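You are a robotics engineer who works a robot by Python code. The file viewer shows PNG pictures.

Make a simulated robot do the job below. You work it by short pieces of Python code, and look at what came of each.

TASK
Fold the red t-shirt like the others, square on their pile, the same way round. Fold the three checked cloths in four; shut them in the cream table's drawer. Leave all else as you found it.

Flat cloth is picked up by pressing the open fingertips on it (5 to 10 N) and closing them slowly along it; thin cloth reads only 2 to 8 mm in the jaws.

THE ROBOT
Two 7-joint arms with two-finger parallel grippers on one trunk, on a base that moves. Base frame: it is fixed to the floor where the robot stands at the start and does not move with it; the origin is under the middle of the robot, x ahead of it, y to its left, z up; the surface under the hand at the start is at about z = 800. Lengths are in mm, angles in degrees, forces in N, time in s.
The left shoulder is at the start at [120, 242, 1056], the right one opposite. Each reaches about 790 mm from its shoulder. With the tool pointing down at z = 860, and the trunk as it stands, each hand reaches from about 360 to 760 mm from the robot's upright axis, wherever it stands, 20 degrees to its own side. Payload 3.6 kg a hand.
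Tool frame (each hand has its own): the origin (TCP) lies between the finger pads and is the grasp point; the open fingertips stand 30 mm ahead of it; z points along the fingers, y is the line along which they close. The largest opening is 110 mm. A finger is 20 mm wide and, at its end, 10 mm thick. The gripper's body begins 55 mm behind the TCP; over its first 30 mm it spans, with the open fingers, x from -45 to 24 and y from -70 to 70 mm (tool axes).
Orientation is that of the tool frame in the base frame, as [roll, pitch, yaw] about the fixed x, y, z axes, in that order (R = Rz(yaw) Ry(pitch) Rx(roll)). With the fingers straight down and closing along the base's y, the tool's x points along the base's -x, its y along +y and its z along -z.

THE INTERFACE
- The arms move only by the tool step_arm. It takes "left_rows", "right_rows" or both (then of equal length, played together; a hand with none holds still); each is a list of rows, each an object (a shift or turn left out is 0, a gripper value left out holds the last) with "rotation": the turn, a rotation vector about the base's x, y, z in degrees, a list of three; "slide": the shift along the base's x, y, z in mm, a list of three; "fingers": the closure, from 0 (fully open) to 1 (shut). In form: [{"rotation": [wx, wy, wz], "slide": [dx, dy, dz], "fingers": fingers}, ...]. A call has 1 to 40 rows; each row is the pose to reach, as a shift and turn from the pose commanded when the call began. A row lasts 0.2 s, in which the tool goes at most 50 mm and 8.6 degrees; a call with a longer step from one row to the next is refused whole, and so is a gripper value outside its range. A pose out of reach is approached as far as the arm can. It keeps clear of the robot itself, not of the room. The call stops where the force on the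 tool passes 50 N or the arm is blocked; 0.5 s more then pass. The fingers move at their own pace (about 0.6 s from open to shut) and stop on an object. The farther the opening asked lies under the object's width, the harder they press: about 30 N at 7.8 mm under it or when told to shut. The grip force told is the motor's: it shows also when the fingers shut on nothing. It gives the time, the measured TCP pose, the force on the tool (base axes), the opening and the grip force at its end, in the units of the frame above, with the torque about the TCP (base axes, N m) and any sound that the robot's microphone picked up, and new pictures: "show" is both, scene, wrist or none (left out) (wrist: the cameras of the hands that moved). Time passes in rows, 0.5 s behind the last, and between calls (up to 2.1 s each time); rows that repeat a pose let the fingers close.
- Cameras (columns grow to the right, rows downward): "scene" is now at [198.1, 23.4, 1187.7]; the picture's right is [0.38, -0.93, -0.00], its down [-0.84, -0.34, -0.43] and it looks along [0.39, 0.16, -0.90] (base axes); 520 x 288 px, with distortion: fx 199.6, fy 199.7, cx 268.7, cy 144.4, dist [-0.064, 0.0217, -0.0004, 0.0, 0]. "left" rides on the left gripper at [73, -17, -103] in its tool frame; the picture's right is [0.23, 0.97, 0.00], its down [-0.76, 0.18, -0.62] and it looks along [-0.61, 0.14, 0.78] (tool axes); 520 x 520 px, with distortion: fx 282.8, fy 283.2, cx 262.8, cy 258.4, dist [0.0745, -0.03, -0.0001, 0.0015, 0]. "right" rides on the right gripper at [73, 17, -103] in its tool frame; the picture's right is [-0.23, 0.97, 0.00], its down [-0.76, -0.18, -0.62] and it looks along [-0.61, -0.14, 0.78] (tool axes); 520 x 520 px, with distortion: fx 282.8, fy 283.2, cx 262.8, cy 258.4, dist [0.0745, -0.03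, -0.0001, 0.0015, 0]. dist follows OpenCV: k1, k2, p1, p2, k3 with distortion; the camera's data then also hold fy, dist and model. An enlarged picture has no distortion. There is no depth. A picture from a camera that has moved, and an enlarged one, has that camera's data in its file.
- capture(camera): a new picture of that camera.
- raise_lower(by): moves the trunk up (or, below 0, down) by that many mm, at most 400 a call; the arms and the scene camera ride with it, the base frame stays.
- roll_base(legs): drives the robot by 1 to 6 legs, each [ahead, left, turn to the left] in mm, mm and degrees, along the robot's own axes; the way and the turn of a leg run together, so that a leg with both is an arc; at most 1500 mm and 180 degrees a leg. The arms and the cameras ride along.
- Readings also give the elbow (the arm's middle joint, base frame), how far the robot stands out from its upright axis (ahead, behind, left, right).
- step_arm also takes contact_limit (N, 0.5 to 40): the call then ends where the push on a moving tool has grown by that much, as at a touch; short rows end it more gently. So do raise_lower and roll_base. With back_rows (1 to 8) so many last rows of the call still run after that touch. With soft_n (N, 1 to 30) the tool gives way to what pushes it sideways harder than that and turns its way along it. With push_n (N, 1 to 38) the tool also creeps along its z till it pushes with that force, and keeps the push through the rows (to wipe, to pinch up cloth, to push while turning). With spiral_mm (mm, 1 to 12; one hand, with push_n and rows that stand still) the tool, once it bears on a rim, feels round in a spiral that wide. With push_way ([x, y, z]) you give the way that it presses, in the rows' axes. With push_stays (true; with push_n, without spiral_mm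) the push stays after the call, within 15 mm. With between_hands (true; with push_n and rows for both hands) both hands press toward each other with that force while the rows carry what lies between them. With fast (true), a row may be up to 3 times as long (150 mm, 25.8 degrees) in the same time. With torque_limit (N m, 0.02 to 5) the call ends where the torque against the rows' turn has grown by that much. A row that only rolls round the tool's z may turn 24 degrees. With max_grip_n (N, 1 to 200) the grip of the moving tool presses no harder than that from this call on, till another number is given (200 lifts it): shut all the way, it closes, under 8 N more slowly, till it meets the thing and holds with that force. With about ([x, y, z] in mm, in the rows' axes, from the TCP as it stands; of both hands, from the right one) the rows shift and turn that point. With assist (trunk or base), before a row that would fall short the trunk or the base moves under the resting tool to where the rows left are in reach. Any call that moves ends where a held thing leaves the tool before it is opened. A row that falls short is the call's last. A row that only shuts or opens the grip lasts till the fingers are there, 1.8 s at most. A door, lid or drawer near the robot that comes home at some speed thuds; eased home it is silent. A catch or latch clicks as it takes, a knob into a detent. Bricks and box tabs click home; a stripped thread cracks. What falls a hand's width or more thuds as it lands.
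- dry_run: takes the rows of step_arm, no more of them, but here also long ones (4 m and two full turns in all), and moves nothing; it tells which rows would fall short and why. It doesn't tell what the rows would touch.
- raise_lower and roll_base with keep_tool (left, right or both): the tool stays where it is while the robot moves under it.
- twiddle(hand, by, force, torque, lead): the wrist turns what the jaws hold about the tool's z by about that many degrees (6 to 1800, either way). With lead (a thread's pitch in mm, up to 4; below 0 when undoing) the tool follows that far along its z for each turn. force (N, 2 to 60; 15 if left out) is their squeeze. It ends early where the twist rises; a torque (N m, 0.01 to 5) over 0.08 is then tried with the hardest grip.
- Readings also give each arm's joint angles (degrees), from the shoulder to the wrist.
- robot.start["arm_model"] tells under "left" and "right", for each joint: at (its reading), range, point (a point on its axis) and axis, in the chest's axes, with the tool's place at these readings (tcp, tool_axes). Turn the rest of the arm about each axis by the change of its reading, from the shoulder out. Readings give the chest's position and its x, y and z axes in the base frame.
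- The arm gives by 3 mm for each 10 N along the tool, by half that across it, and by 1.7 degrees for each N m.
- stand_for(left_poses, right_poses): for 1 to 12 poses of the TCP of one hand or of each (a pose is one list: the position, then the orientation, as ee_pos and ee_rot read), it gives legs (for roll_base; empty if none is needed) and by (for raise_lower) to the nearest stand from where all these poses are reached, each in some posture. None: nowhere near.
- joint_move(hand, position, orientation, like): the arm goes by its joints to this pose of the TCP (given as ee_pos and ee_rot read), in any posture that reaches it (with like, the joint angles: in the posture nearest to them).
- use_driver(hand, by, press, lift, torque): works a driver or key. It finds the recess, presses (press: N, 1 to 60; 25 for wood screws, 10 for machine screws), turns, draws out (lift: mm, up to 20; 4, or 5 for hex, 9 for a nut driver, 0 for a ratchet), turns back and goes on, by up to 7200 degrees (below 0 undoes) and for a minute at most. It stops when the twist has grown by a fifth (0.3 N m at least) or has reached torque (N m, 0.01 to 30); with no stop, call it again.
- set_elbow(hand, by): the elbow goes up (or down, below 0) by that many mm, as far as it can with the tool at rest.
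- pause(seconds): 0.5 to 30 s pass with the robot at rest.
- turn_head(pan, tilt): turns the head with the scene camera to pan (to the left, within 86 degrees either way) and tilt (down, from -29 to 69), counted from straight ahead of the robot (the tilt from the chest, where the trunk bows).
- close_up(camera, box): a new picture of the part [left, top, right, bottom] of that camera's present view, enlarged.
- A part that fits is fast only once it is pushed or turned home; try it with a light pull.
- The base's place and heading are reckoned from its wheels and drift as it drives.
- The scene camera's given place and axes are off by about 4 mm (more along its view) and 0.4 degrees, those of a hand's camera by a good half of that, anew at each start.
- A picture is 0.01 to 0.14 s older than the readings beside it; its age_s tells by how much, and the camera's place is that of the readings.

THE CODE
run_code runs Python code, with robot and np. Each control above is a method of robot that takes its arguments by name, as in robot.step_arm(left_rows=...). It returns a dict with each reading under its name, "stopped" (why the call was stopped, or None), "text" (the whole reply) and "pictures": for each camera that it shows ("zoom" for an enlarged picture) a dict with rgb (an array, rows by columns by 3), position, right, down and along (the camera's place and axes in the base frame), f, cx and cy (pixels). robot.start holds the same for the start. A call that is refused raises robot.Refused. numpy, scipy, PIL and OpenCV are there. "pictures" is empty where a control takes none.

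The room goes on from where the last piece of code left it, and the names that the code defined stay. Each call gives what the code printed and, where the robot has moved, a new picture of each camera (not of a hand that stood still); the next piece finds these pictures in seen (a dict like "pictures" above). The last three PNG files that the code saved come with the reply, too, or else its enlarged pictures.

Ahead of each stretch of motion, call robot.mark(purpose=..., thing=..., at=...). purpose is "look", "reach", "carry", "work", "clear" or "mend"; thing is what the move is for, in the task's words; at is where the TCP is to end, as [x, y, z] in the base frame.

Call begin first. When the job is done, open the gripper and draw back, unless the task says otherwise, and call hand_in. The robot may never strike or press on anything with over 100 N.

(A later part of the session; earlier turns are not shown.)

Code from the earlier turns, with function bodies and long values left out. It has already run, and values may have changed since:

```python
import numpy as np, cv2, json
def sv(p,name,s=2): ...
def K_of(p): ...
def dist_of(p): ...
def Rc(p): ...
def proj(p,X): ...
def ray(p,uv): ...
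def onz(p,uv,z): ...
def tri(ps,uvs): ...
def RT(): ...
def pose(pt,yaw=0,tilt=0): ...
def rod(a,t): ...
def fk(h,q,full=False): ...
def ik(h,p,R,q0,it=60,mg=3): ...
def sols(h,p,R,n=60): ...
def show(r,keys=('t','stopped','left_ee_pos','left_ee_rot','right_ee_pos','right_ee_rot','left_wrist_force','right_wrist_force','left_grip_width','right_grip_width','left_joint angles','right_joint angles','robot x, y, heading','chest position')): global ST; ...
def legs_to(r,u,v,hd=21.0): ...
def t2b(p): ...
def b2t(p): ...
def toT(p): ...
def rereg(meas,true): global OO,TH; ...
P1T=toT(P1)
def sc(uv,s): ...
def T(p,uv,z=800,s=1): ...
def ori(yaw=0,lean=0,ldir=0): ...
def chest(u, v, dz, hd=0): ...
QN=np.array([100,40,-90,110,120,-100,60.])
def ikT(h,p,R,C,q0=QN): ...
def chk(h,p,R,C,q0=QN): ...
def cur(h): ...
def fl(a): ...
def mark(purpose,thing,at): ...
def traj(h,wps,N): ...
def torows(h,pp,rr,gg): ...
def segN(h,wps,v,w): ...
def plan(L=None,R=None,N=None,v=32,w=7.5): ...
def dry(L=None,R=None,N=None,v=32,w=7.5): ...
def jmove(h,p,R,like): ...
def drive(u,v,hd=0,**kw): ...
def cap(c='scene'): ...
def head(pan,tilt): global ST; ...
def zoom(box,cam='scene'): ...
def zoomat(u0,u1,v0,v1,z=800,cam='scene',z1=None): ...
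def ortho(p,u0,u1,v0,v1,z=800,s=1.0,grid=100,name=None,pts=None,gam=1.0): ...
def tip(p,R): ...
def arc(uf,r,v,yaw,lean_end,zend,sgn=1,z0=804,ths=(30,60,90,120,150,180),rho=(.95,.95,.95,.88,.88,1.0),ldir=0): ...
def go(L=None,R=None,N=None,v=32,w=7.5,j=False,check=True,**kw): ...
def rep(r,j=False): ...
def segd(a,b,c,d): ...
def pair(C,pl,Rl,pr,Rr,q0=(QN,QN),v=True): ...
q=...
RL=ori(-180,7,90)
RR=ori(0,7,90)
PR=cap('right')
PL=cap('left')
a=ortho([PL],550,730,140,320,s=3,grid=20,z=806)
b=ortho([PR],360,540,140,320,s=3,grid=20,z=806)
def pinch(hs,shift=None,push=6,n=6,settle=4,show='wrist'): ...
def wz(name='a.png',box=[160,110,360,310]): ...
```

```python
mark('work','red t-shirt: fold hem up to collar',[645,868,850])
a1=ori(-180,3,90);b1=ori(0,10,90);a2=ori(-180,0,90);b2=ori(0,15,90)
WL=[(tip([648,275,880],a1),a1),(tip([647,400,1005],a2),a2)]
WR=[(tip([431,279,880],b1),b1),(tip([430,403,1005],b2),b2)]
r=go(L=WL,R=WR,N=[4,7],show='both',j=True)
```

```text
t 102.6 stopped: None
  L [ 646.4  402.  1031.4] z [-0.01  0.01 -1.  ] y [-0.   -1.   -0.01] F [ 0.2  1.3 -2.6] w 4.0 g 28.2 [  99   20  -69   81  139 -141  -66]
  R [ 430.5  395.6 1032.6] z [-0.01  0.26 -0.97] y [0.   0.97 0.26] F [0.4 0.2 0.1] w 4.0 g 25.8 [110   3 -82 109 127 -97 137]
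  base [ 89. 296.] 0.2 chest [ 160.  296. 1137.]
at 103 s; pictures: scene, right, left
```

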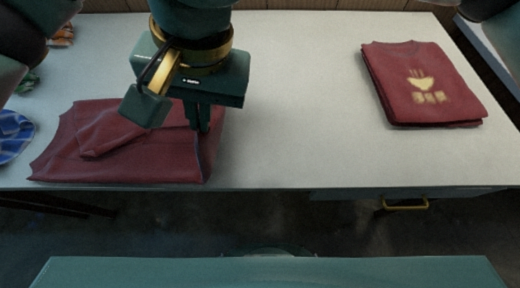

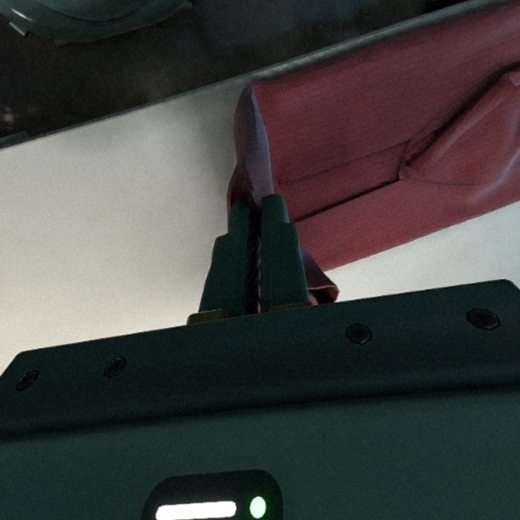

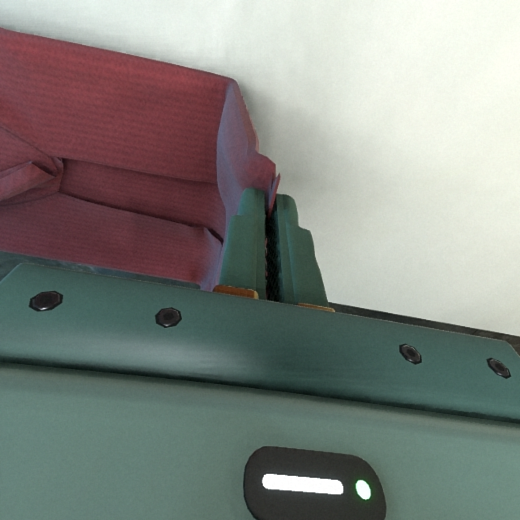

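```python
drive(89,628)
PR=cap('right');PL=cap('left');P=cap()
a=ortho([PL],380,720,700,1000,s=2,grid=20,z=806);b=ortho([PR],380,720,700,1000,s=2,grid=20,z=806);sv(np.hstack([a,b]),'a.png',1)
```

```text
t 106.1 stopped: None
  L [ 647.2  730.4 1031.6] z [-0.01  0.01 -1.  ] y [-0.   -1.   -0.01] F [ 0.   1.2 -2.5] w 4.0 g 27.4 [  99   20  -69   81  139 -141  -66]
  R [ 431.1  724.6 1032. ] z [-0.01  0.26 -0.97] y [0.   0.97 0.26] F [ 0.4 -0.1 -0.2] w 4.0 g 25.2 [110   3 -82 110 126 -97 137]
  base [ 91. 625.] -0.3 chest [ 161.  626. 1137.]
at 106 s; pictures: scene, right, left, a.png
```

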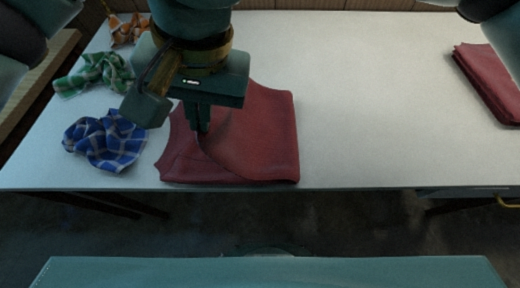

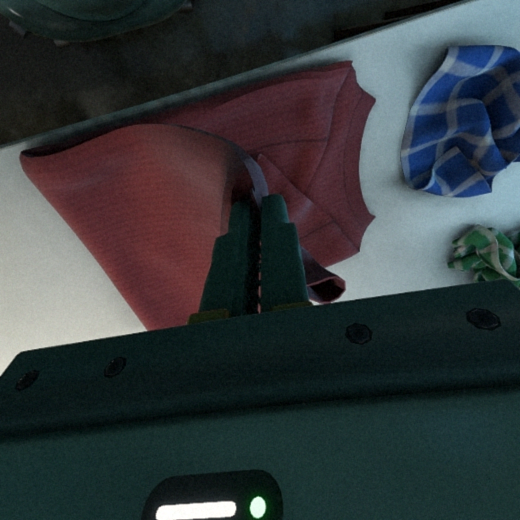

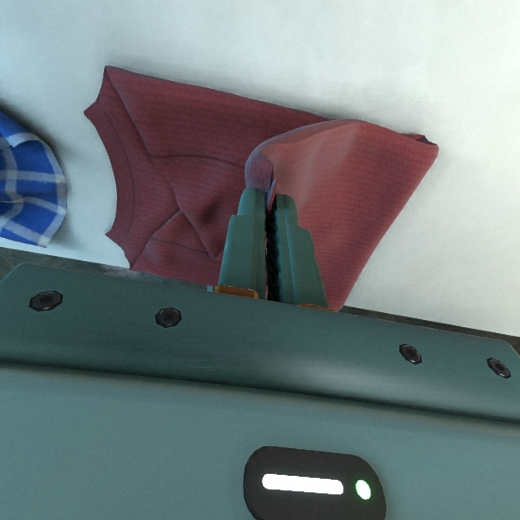

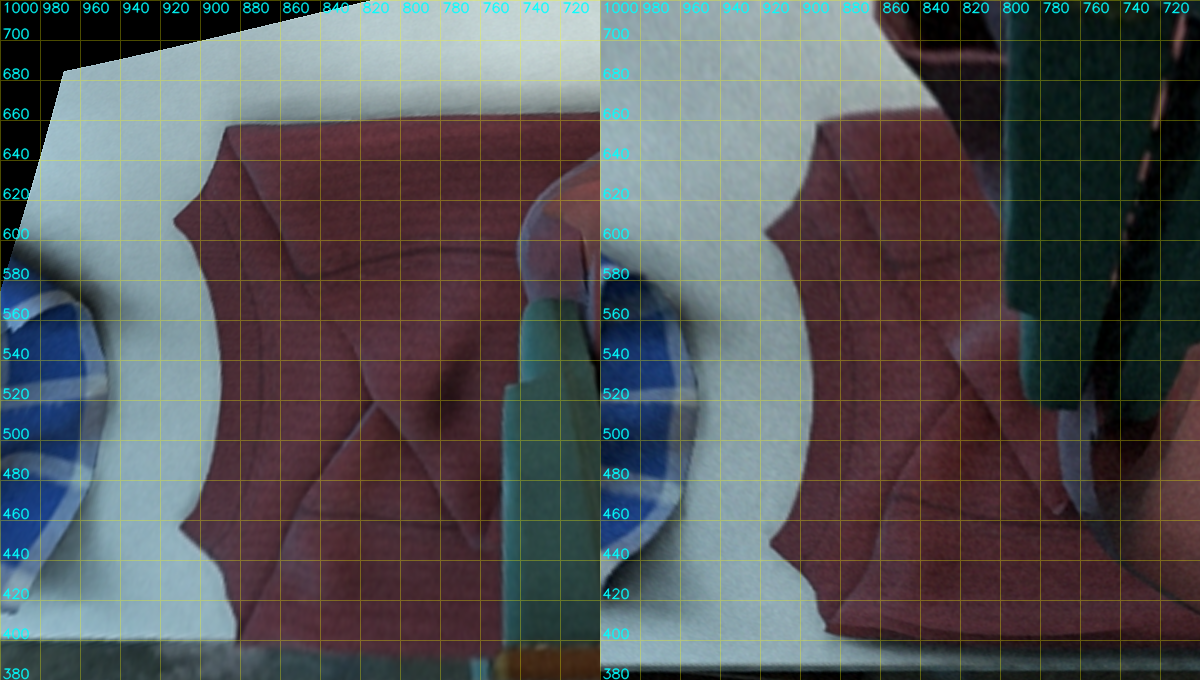

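```python
a1=ori(-180,-8,90);b1=ori(0,20,90);a2=ori(-180,-20,90);b2=ori(0,18,90)
WL=[(tip([643,805,920],a1),a1),(tip([640,858,826],a2),a2)]
WR=[(tip([428,805,920],b1),b1),(tip([426,860,826],b2),b2)]
r=go(L=WL,R=WR,N=[5,6],show='both',j=True)
PR=cap('right');PL=cap('left')
wz('a.png',[60,20,420,380])
Z=zoomat(380,720,500,960);sv(Z,'b.png',2.5)
```

```text
t 109.7 stopped: None
  L [639.6 867.7 853.9] z [-0.   -0.34 -0.94] y [-0.   -0.94  0.34] F [-0.   1.  -1.3] w 4.0 g 28.3 [  56   38  -37   87  111 -119 -108]
  R [425.7 850.1 854.3] z [ 0.    0.31 -0.95] y [-0.    0.95  0.31] F [ 0.2 -0.1  0.6] w 4.0 g 25.7 [ 86 -18 -96  84  95 -83 127]
  base [ 91. 625.] -0.3 chest [ 160.  625. 1137.]
at 110 s; pictures: scene, right, left, a.png, b.png
```

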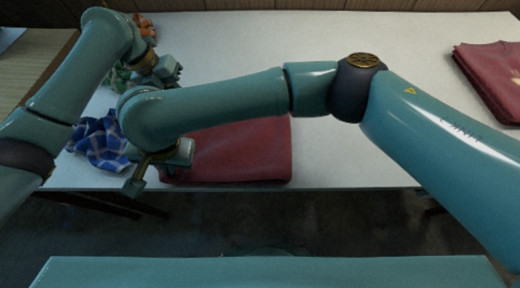

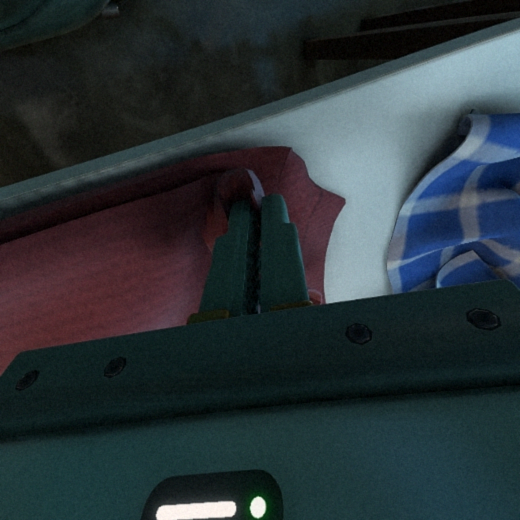

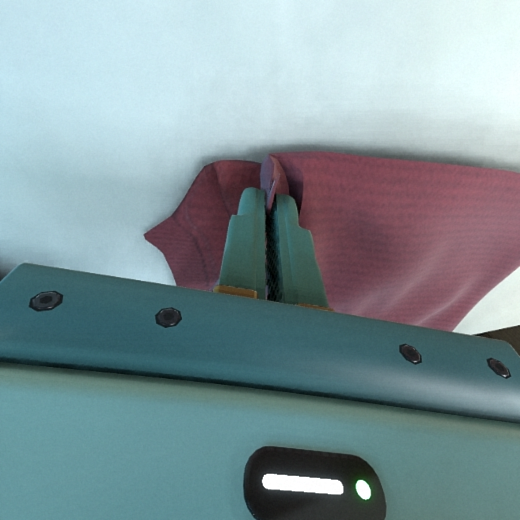

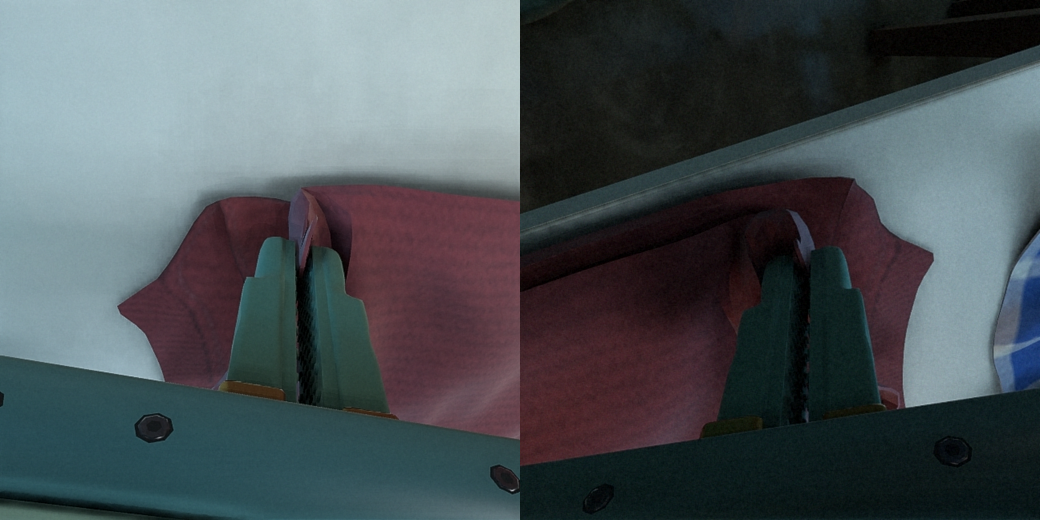

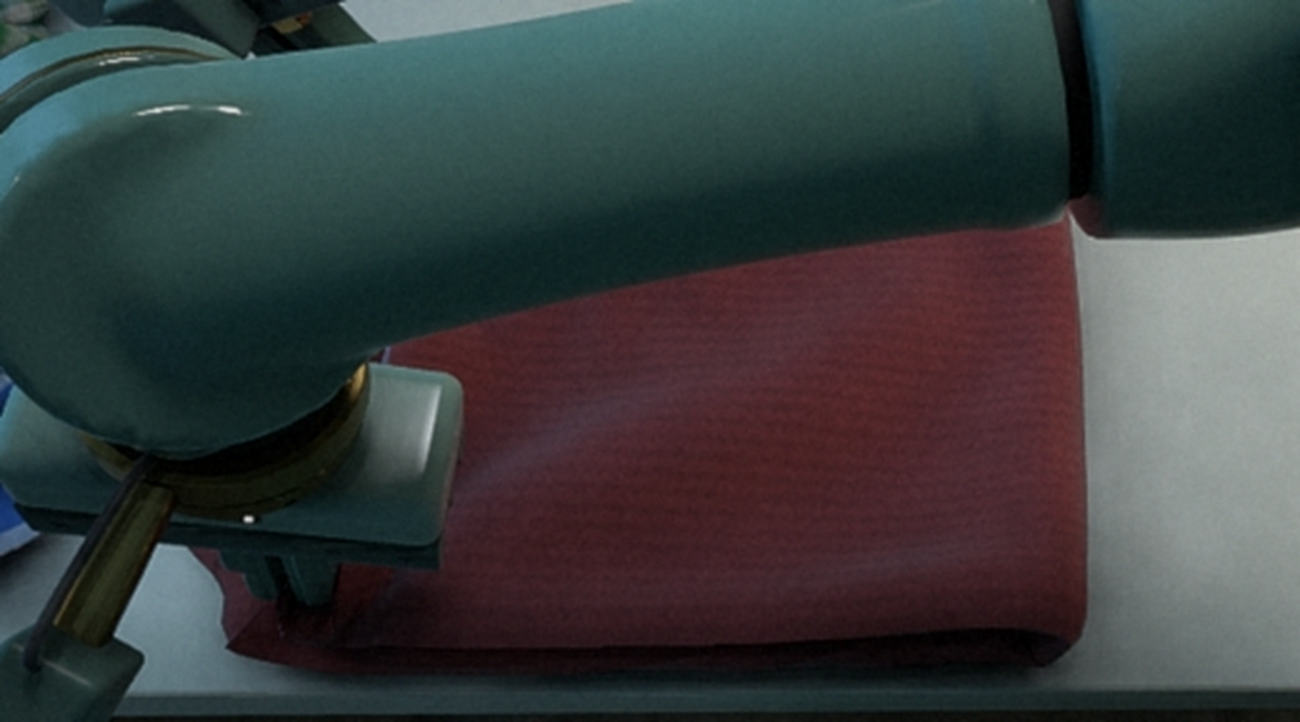

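```python
mark('clear','red t-shirt',[640,720,920])
pl,Rl=cur('L');pr,Rr=cur('R')
WL=[(pl+[0,15,2],None,30),(pl+[0,24,10],None,34),(pl+[0,10,55],None,40),([640,760,935],ori(-180,-5,90),60)]
WR=[(pr+[0,14,4],None,30),(pr+[0,22,10],None,34),(pr+[0,5,55],None,40),([430,740,935],ori(0,10,90),60)]
r=go(L=WL,R=WR,N=[3,1,2,4],show='both',j=True)
PR=cap('right');PL=cap('left')
a=ortho([PL],360,720,520,960,s=1.5,grid=20,z=815);b=ortho([PR],360,720,520,960,s=1.5,grid=20,z=815);sv(np.hstack([a,b]),'a.png',1)
```

```text
t 112.7 stopped: None
  L [640.1 760.6 934.8] z [-0.   -0.09 -1.  ] y [ 0.   -1.    0.09] F [ 0.   1.2 -2.4] w 60.0 g 0.0 [  80   27  -60   89  121 -132  -76]
  R [430.9 740.8 934.6] z [-0.    0.17 -0.99] y [0.   0.99 0.17] F [0.5 0.4 0.1] w 60.0 g 0.0 [100  -2 -91 105 115 -95 137]
  base [ 91. 625.] -0.3 chest [ 161.  625. 1137.]
at 113 s; pictures: scene, right, left, a.png
```

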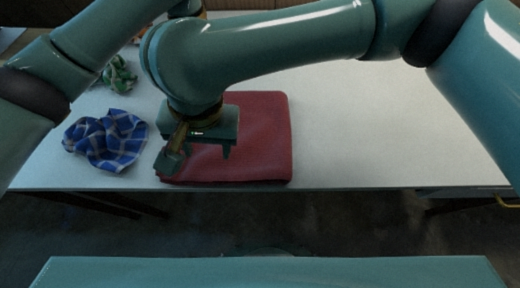

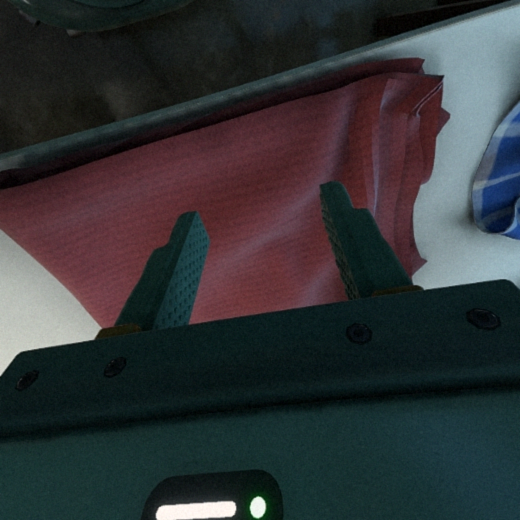

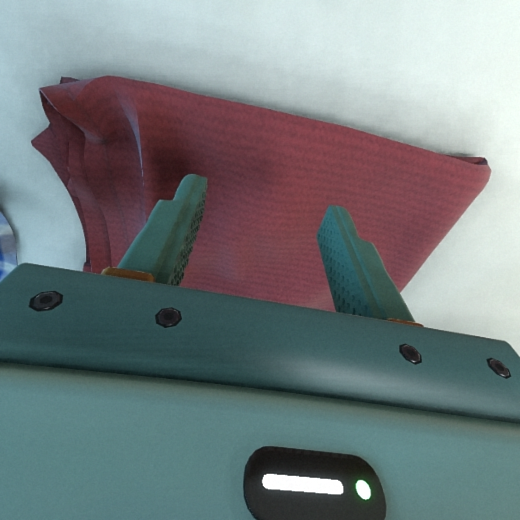

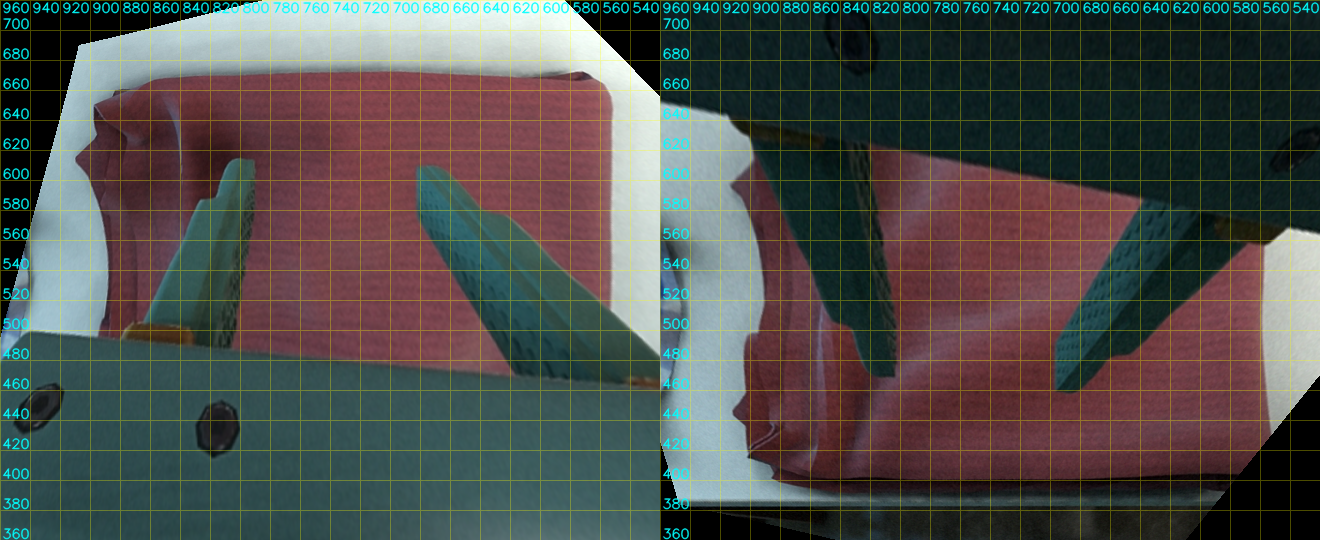

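```python
mark('reach','folded red t-shirt: fold corners',[645,570,840])
RL=ori(-180,9,90);RR=ori(0,9,90)
r=go(L=[([644,640,910],ori(-180,4,90),58),(tip([644,572,848],RL),RL,58)],R=[([428,630,910],ori(0,9,90),58),(tip([426,572,848],RR),RR,58)],N=[4,3],show='both',j=True)
PR=cap('right');PL=cap('left')
a=ortho([PL],560,740,490,670,s=3,grid=20,z=815);b=ortho([PR],350,530,490,670,s=3,grid=20,z=815);sv(np.hstack([a,b]),'a.png',1)
```

```text
t 114.9 stopped: None
  L [643.7 567.5 877.8] z [-0.    0.16 -0.99] y [-0.   -0.99 -0.16] F [ 0.5  1.2 -2.6] w 58.4 g 0.1 [  84  -14  -70   48  103 -129  -77]
  R [424.8 566.4 878.2] z [ 0.    0.16 -0.99] y [0.   0.99 0.16] F [0.1 0.4 0.3] w 58.0 g 0.0 [ 92  30 -96 132 103 -94 131]
  base [ 91. 625.] -0.3 chest [ 161.  625. 1137.]
at 115 s; pictures: scene, right, left, a.png
```

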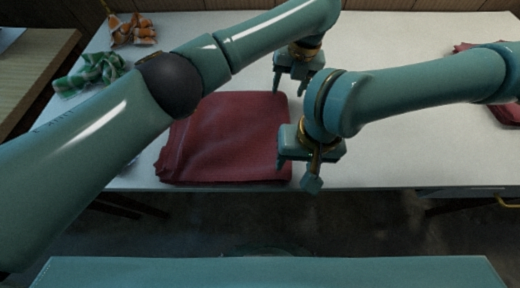

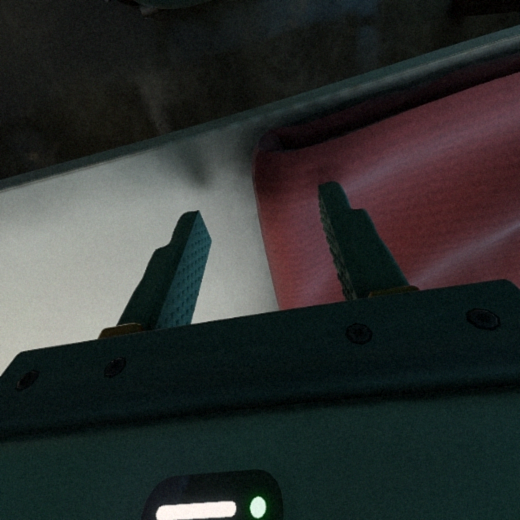

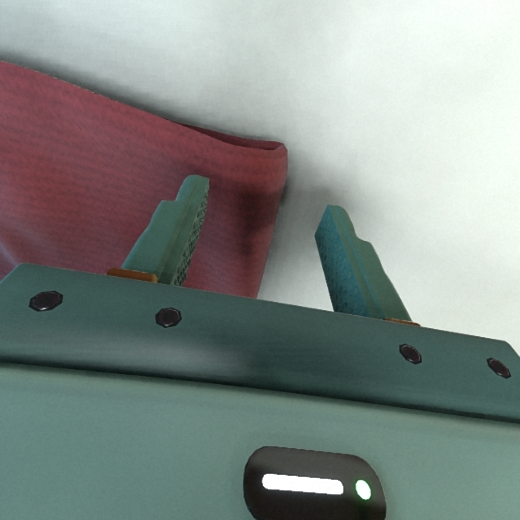

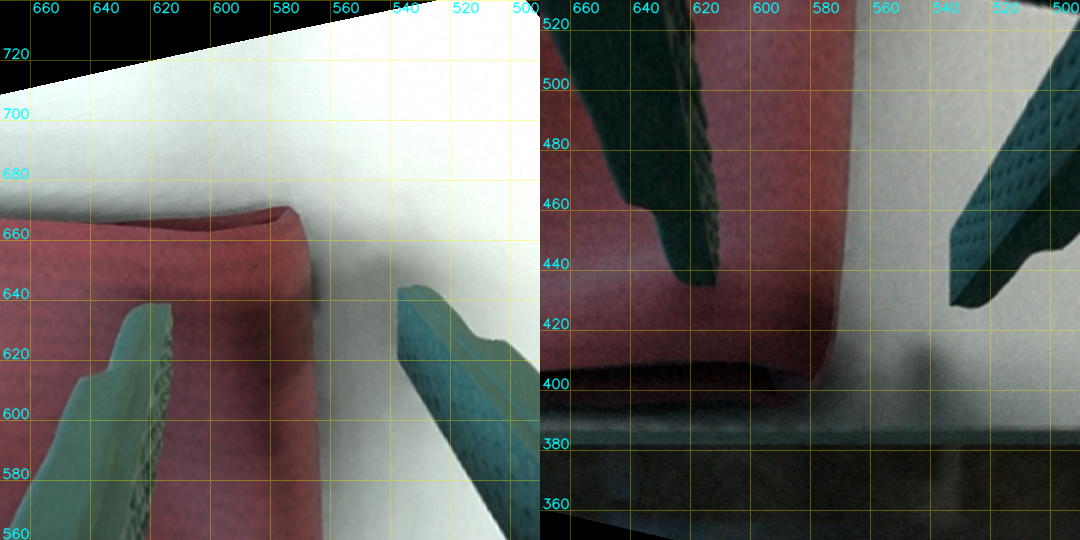

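```python
go(L=[(tip([642,581,818],RL),RL,58)],R=[(tip([430,584,818],RR),RR,58)],N=[3])
mark('work','folded red t-shirt: pinch fold',[642,603,840])
r=pinch('LR',{'L':[0,23,3.6],'R':[0,23,3.6]},settle=6,n=7)
wz()
```

```text
t 115.8 stopped: None
  L [642.4 576.  847.2] z [ 0.    0.15 -0.99] y [-0.   -0.99 -0.15] F [ 0.4  1.2 -1.9] w 58.4 g 0.2 
  R [430.8 579.9 847.2] z [-0.    0.15 -0.99] y [0.   0.99 0.15] F [ 0.  -0.2  0.2] w 58.0 g 0.0 
t 119.2 stopped: None
  L [641.8 600.4 839.3] z [ 0.    0.16 -0.99] y [-0.   -0.99 -0.16] F [-0.4 -0.7  5.7] w 8.4 g 26.8 
  R [430.5 605.  842. ] z [ 0.01  0.15 -0.99] y [0.   0.99 0.15] F [ 2.2 -0.   7.3] w 8.0 g 26.3
at 119 s; pictures: scene, right, left, a.png
```

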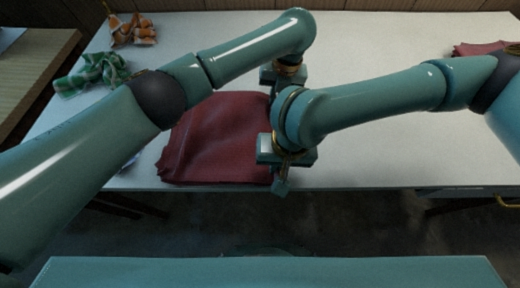

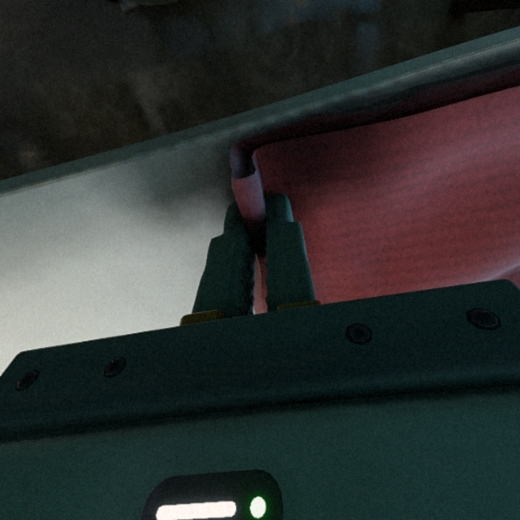

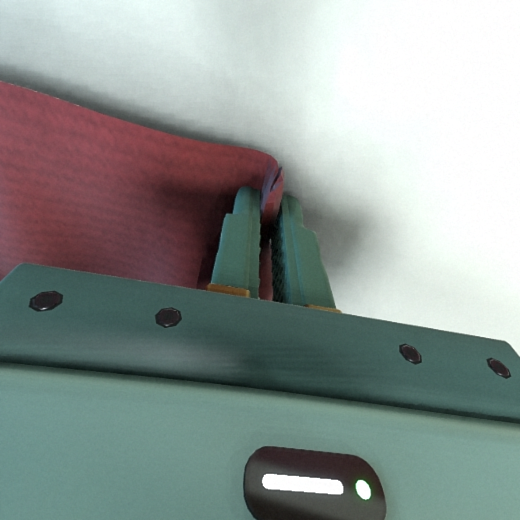

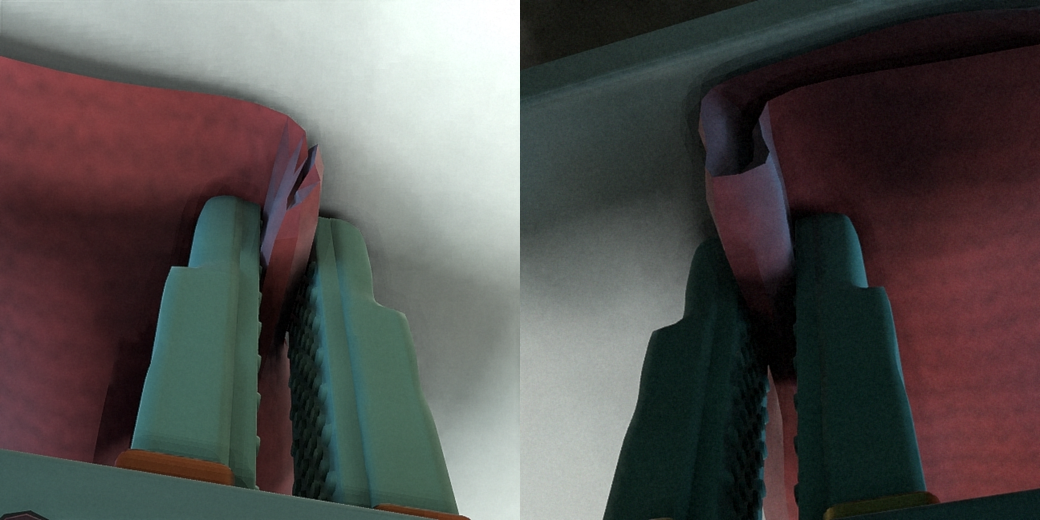

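```python
def pairpose(c,phi,lean,hw,yl=-180,yr=0):
    a=np.radians(phi);d=np.array([np.cos(a),np.sin(a),0])*hw
    A=ori(yl+phi,lean,phi-90);B=ori(yr+phi,lean,phi-90)
    return (tip(np.array(c)+d,A),A),(tip(np.array(c)-d,B),B)
K=[pairpose([538,612,900],0,0,106.5),pairpose([600,625,1020],30,15,107),pairpose([700,625,1125],60,35,107),pairpose([800,625,1180],90,55,107)]
mark('carry','folded red t-shirt',[800,625,1195])
r=go(L=[k[0] for k in K],R=[k[1] for k in K],N=[4,6,6,7],show='both',j=True)
```

```text
t 124.3 stopped: None
  L [ 776.2  732.6 1193.8] z [ 0.82  0.   -0.57] y [0.57 0.   0.82] F [-0.8 -0.6 -2.1] w 8.0 g 24.0 [ 102   18  -58   83   74 -109   -5]
  R [ 776.5  518.  1194.8] z [ 0.82 -0.01 -0.57] y [-0.58 -0.   -0.82] F [-0.3  1.6 -0.7] w 7.6 g 23.3 [ 101   16  -56   82   73 -111   -6]
  base [ 91. 625.] -0.3 chest [ 161.  625. 1137.]
at 124 s; pictures: scene, right, left
```

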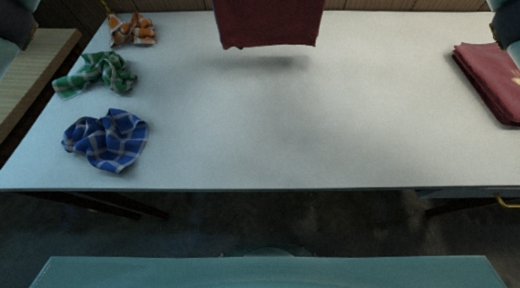

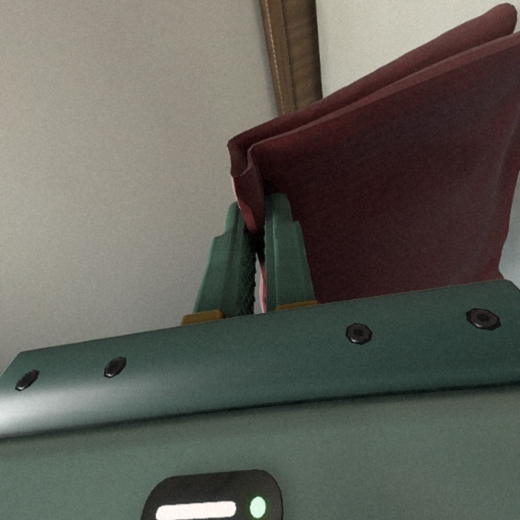

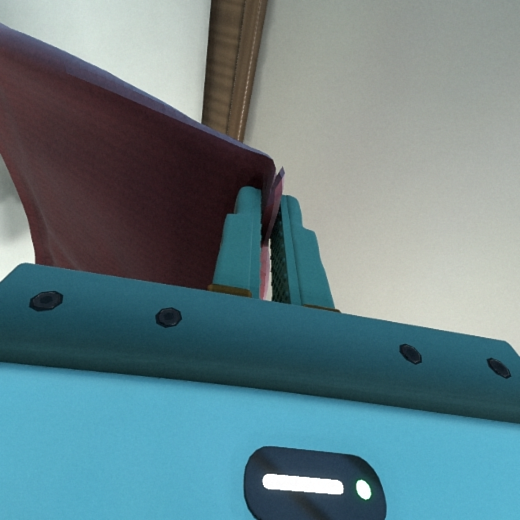

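```python
P=cap()
print('bottom edge on plane u=810:',[ (P['position']+ray(P,q)[0]*(810-P['position'][0])/ray(P,q)[0][0]).round() for q in [[222,49],[270,47],[315,45]]])
print('neighbour table corner',T(P1T,[[1200,612],[898,272]],800,2.5))
mark('carry','folded red t-shirt to the pile',[800,-170,1195])
drive(112,-172)
P=head(0,38);sv(P,'a.png',2.5)
ortho([P],450,1100,-450,100,s=2,grid=50,name='b.png',z=836)
```

```text
bottom edge on plane u=810: [array([810., 770., 864.]), array([810., 619., 870.]), array([810., 480., 877.])]
neighbour table corner [[ 432. -528.  800.]
 [1140. -529.  800.]]
t 130.8 stopped: None
  L [ 796.3  -41.8 1193.7] z [ 0.82  0.02 -0.57] y [0.57 0.01 0.82] F [-0.4 -0.7 -2.3] w 8.0 g 24.1 [ 102   18  -58   83   74 -109   -5]
  R [ 800.4 -257.  1194.2] z [ 0.82  0.   -0.57] y [-0.57 -0.01 -0.82] F [-0.1  2.2 -0.8] w 7.6 g 24.1 [ 101   17  -56   82   72 -111   -6]
  base [ 110. -162.] 0.7 chest [ 183. -160. 1137.]
at 132 s; pictures: scene, right, left, a.png, b.png
```

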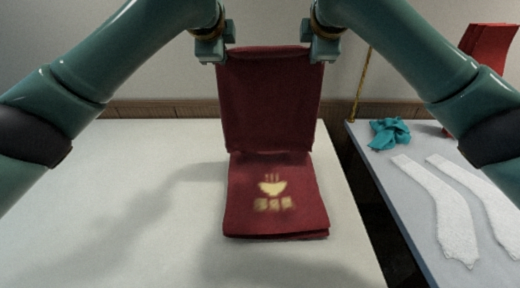

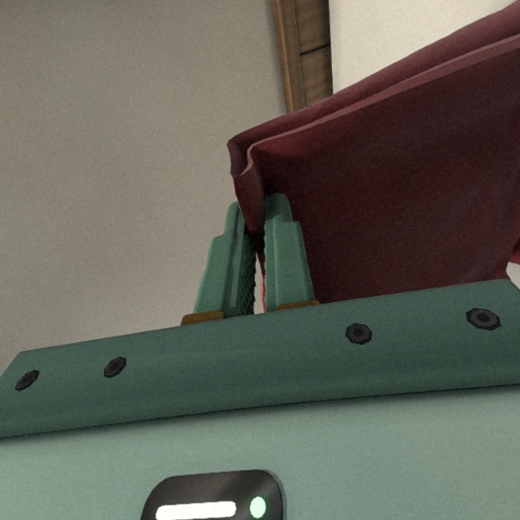

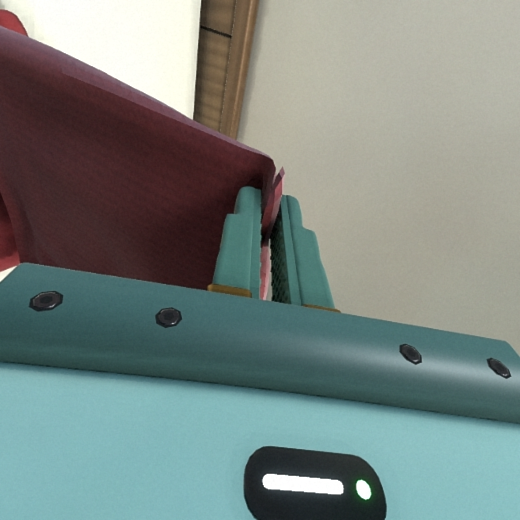

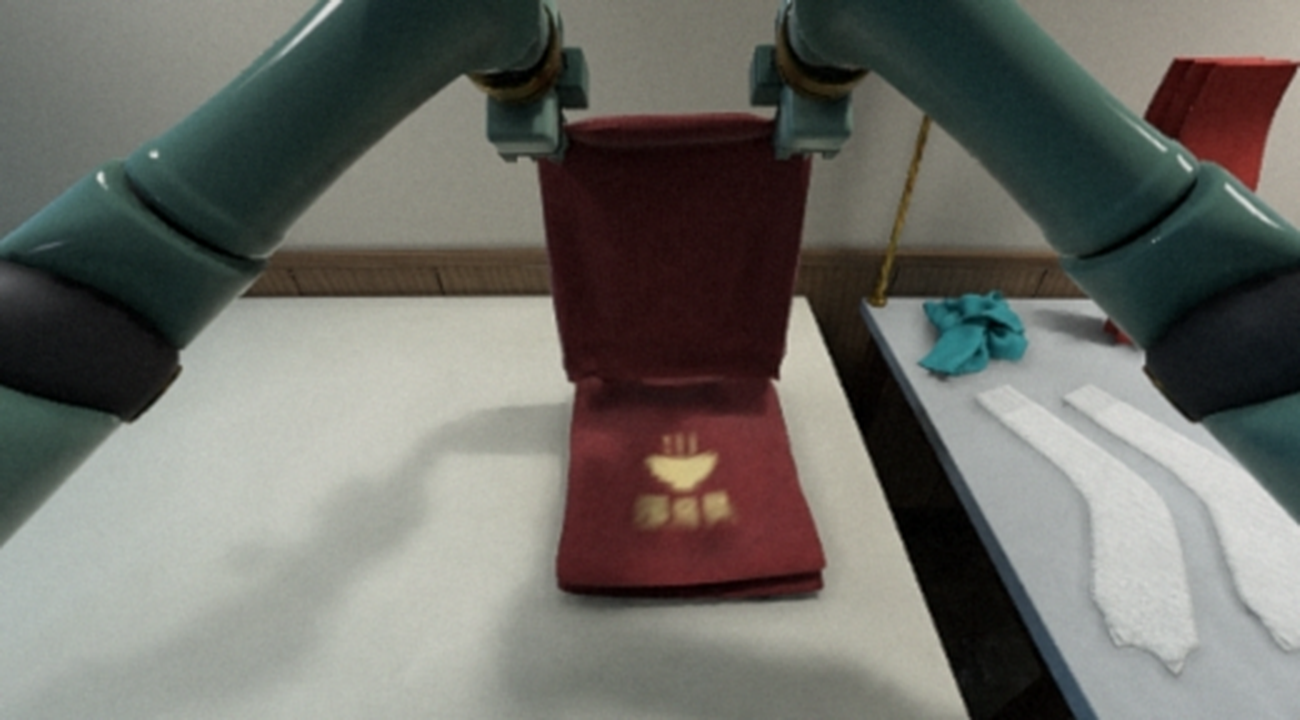

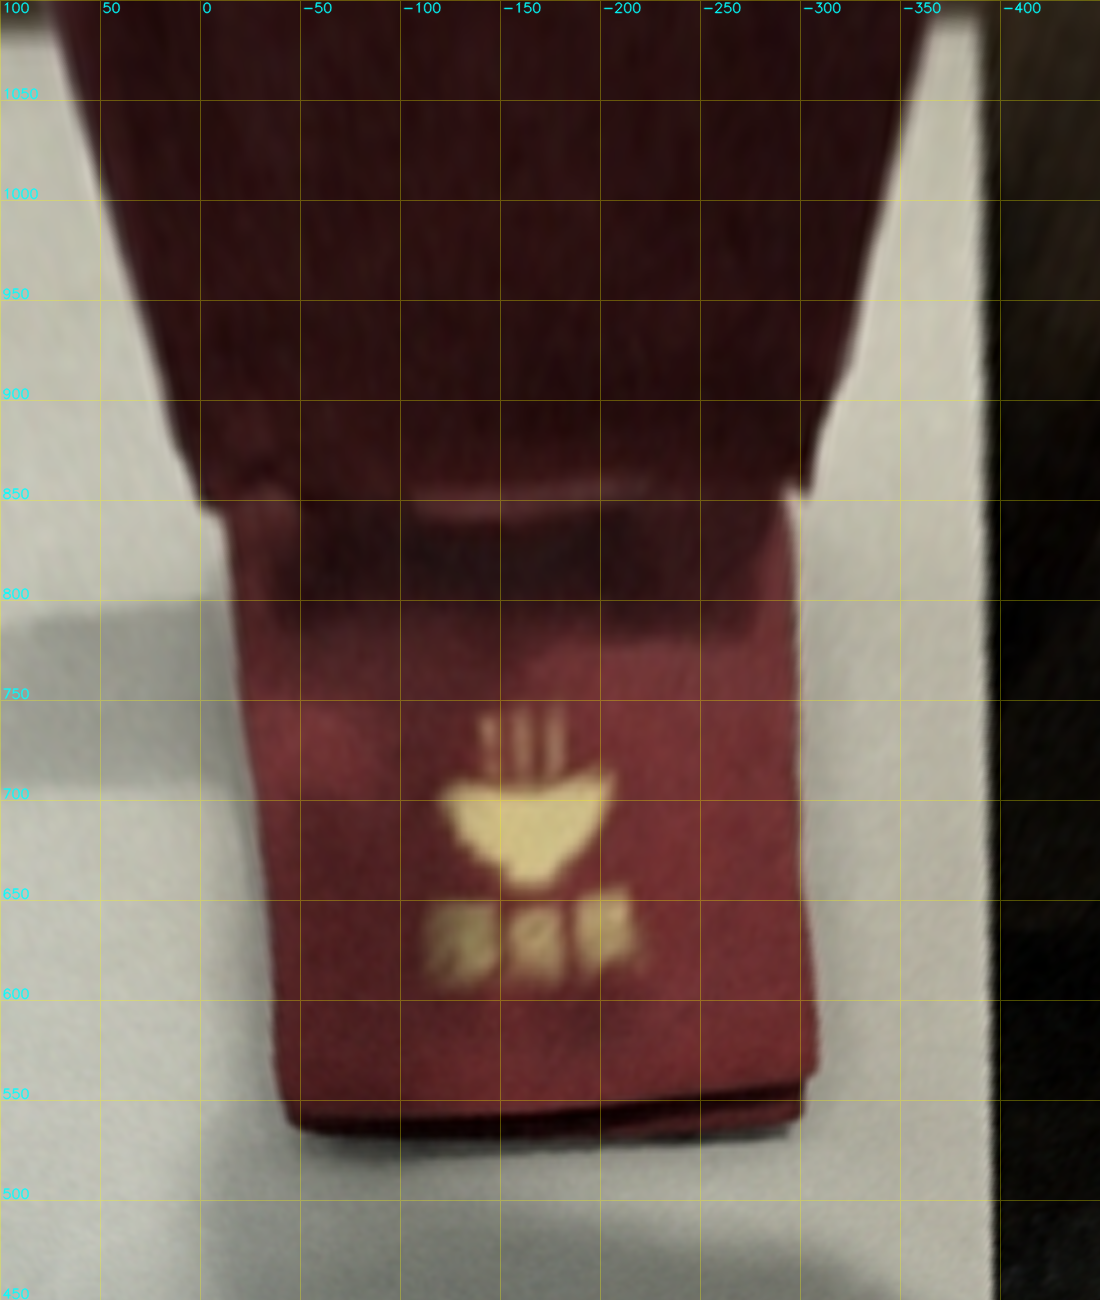

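```python
cL,RL=cur('L');cR,RR=cur('R');ct=(cL+30*RL[:,2]+cR+30*RR[:,2])/2
print(ct,(proj(P,ct)[0]+.5)*2.5)
def onpile(u,z,lean): return pairpose([u,-174+(u-560)*np.tan(np.radians(4.2)),z],94.2,lean,107.3)
K=[onpile(895,1182,60),onpile(918,1168,62),onpile(860,1108,58),onpile(760,1012,50)]
r=go(L=[k[0] for k in K],R=[k[1] for k in K],N=[4,4,6,8],show='both',j=True)
P=cap();Z=zoomat(520,950,-340,10,z=836,z1=900);sv(Z,'a.png',2.5)
```

```text
[ 822.91942361 -149.38498184 1176.73578039] [671.00293749 134.86116019]
t 137.0 stopped: None
  L [ 728.2  -53.3 1031.9] z [ 0.77  0.06 -0.63] y [0.63 0.04 0.77] F [-0.2 -0.5 -2. ] w 7.6 g 23.7 [  84   24  -65  106   68 -117   16]
  R [ 744.5 -268.6 1031.1] z [ 0.76  0.05 -0.64] y [-0.64 -0.05 -0.77] F [-0.1  2.1 -0.2] w 7.2 g 23.8 [  82   28  -61  105   66 -107    2]
  base [ 110. -162.] 0.7 chest [ 183. -160. 1136.]
at 137 s; pictures: scene, right, left, a.png
```

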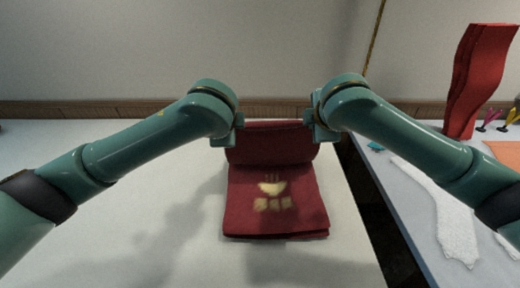

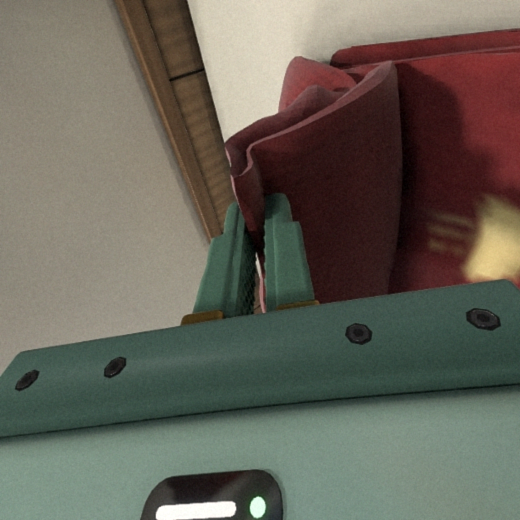

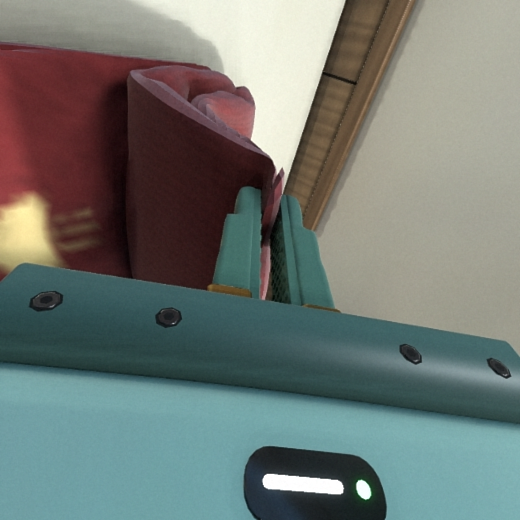

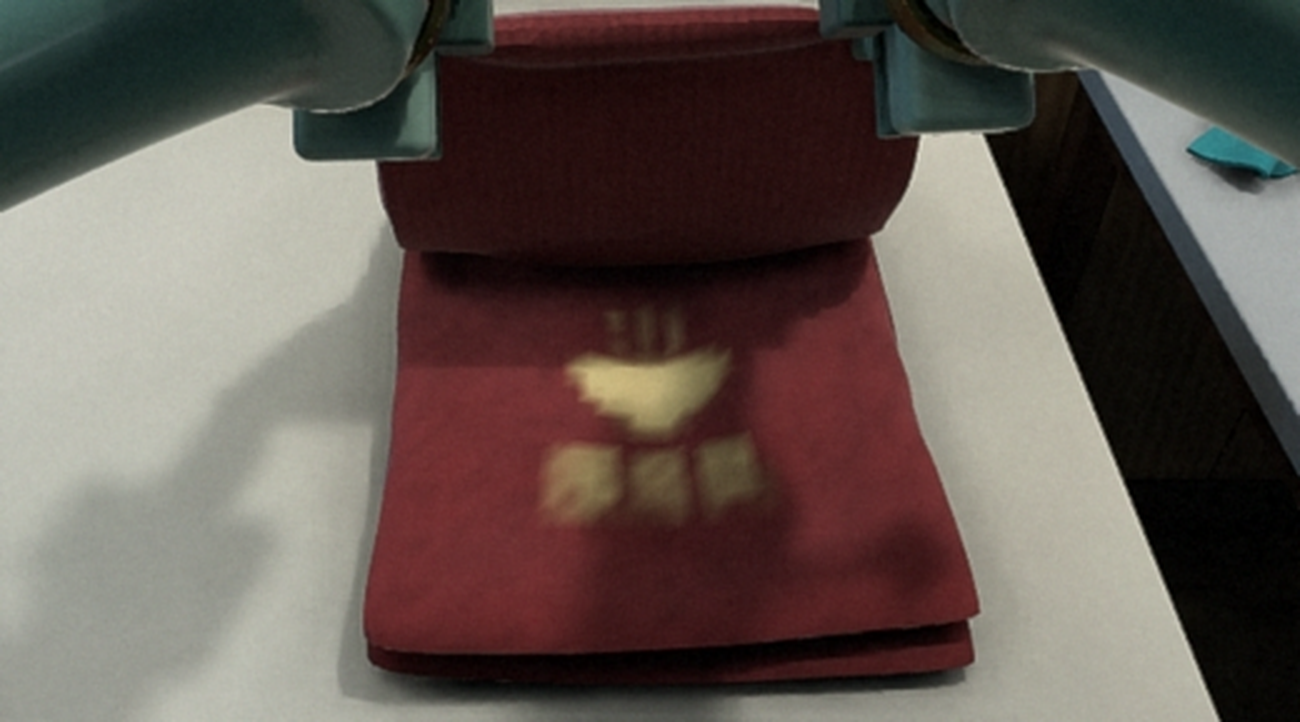

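```python
a=zoom([110,30,300,220],'left');b=zoom([215,20,425,230],'right')
sv((255*(a['rgb']/255.)**.7).astype(np.uint8),'a.png',1.8);sv((255*(b['rgb']/255.)**.7).astype(np.uint8),'b.png',1.8)
print(a['position'],b['position'])
print(T(a,[[620,235],[700,330],[480,175]],850,1.8),T(b,[[370,170],[290,380],[520,140]],850,1.8))
```

```text
[ 633.35600136   13.61237402 1083.4       ] [ 659.32997725 -347.45017261 1085.4       ]
[[892. -13. 850.]
 [925. -29. 850.]
 [852.  -9. 850.]] [[ 896. -300.  850.]
 [ 930. -256.  850.]
 [ 855. -304.  850.]]
at 138 s; pictures: a.png, b.png
```

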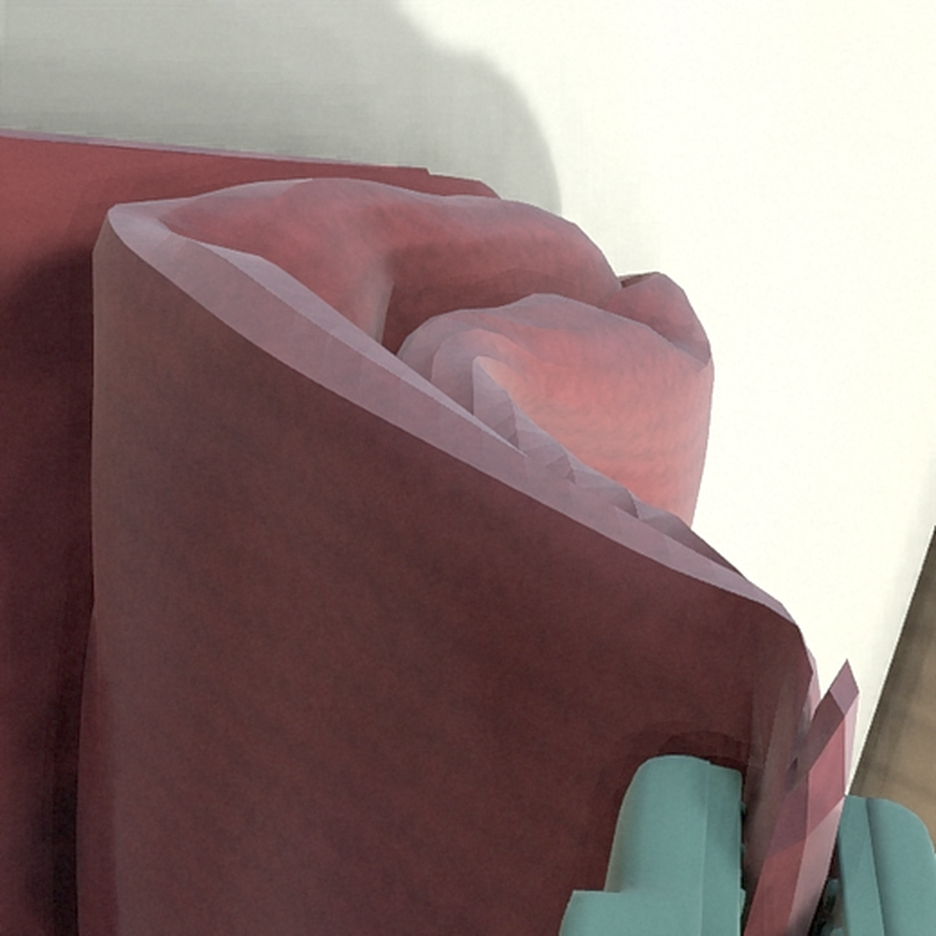

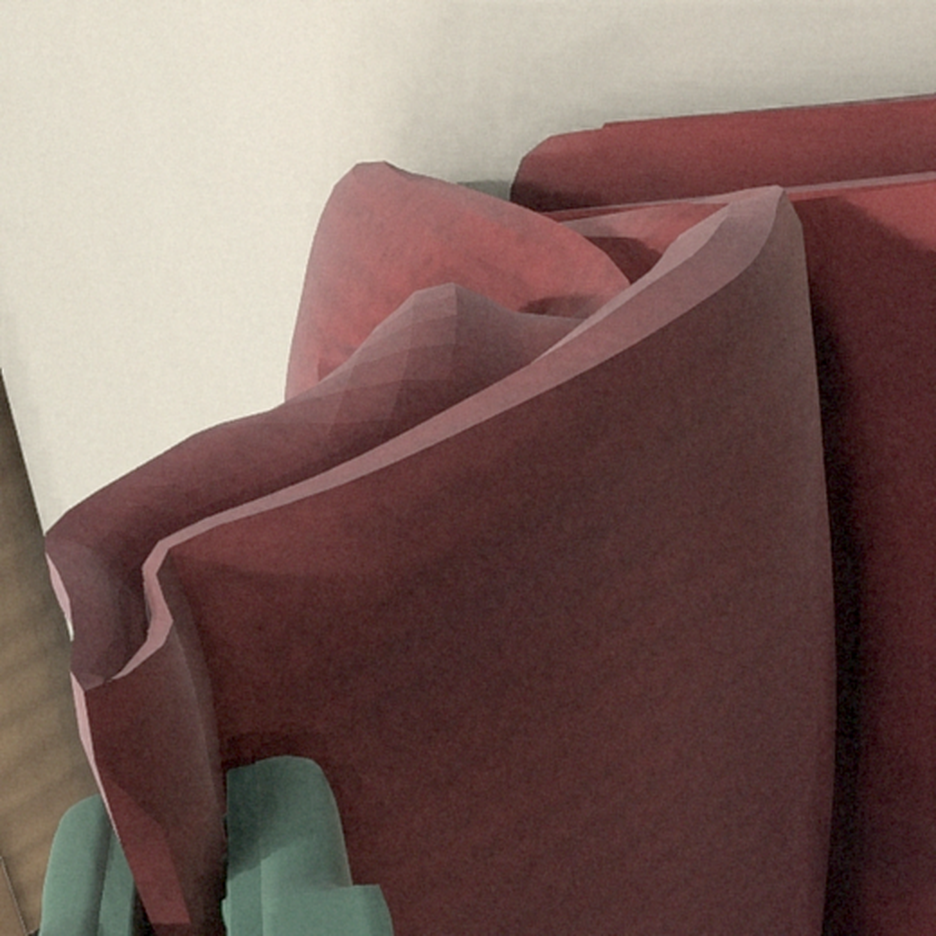

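```python
K=[onpile(670,940,44),onpile(600,872,37)]
r=go(L=[k[0] for k in K],R=[k[1] for k in K],N=[6,6],show='both',j=True)
P=cap();Z=zoomat(520,950,-340,10,z=836,z1=900);sv(Z,'a.png',2.5)
```

```text
t 140.3 stopped: None
  L [574.5 -65.7 896.2] z [ 0.59  0.05 -0.8 ] y [0.8  0.06 0.6 ] F [ 0.5  0.2 -2. ] w 8.0 g 24.4 [  69   28  -76  128   78 -135   46]
  R [ 589.5 -279.1  896.5] z [ 0.6   0.04 -0.8 ] y [-0.8  -0.06 -0.6 ] F [0.  1.2 0.1] w 7.2 g 24.1 [  66   37  -70  131   70 -120   26]
  base [ 110. -162.] 0.7 chest [ 183. -161. 1136.]
at 140 s; pictures: scene, right, left, a.png
```

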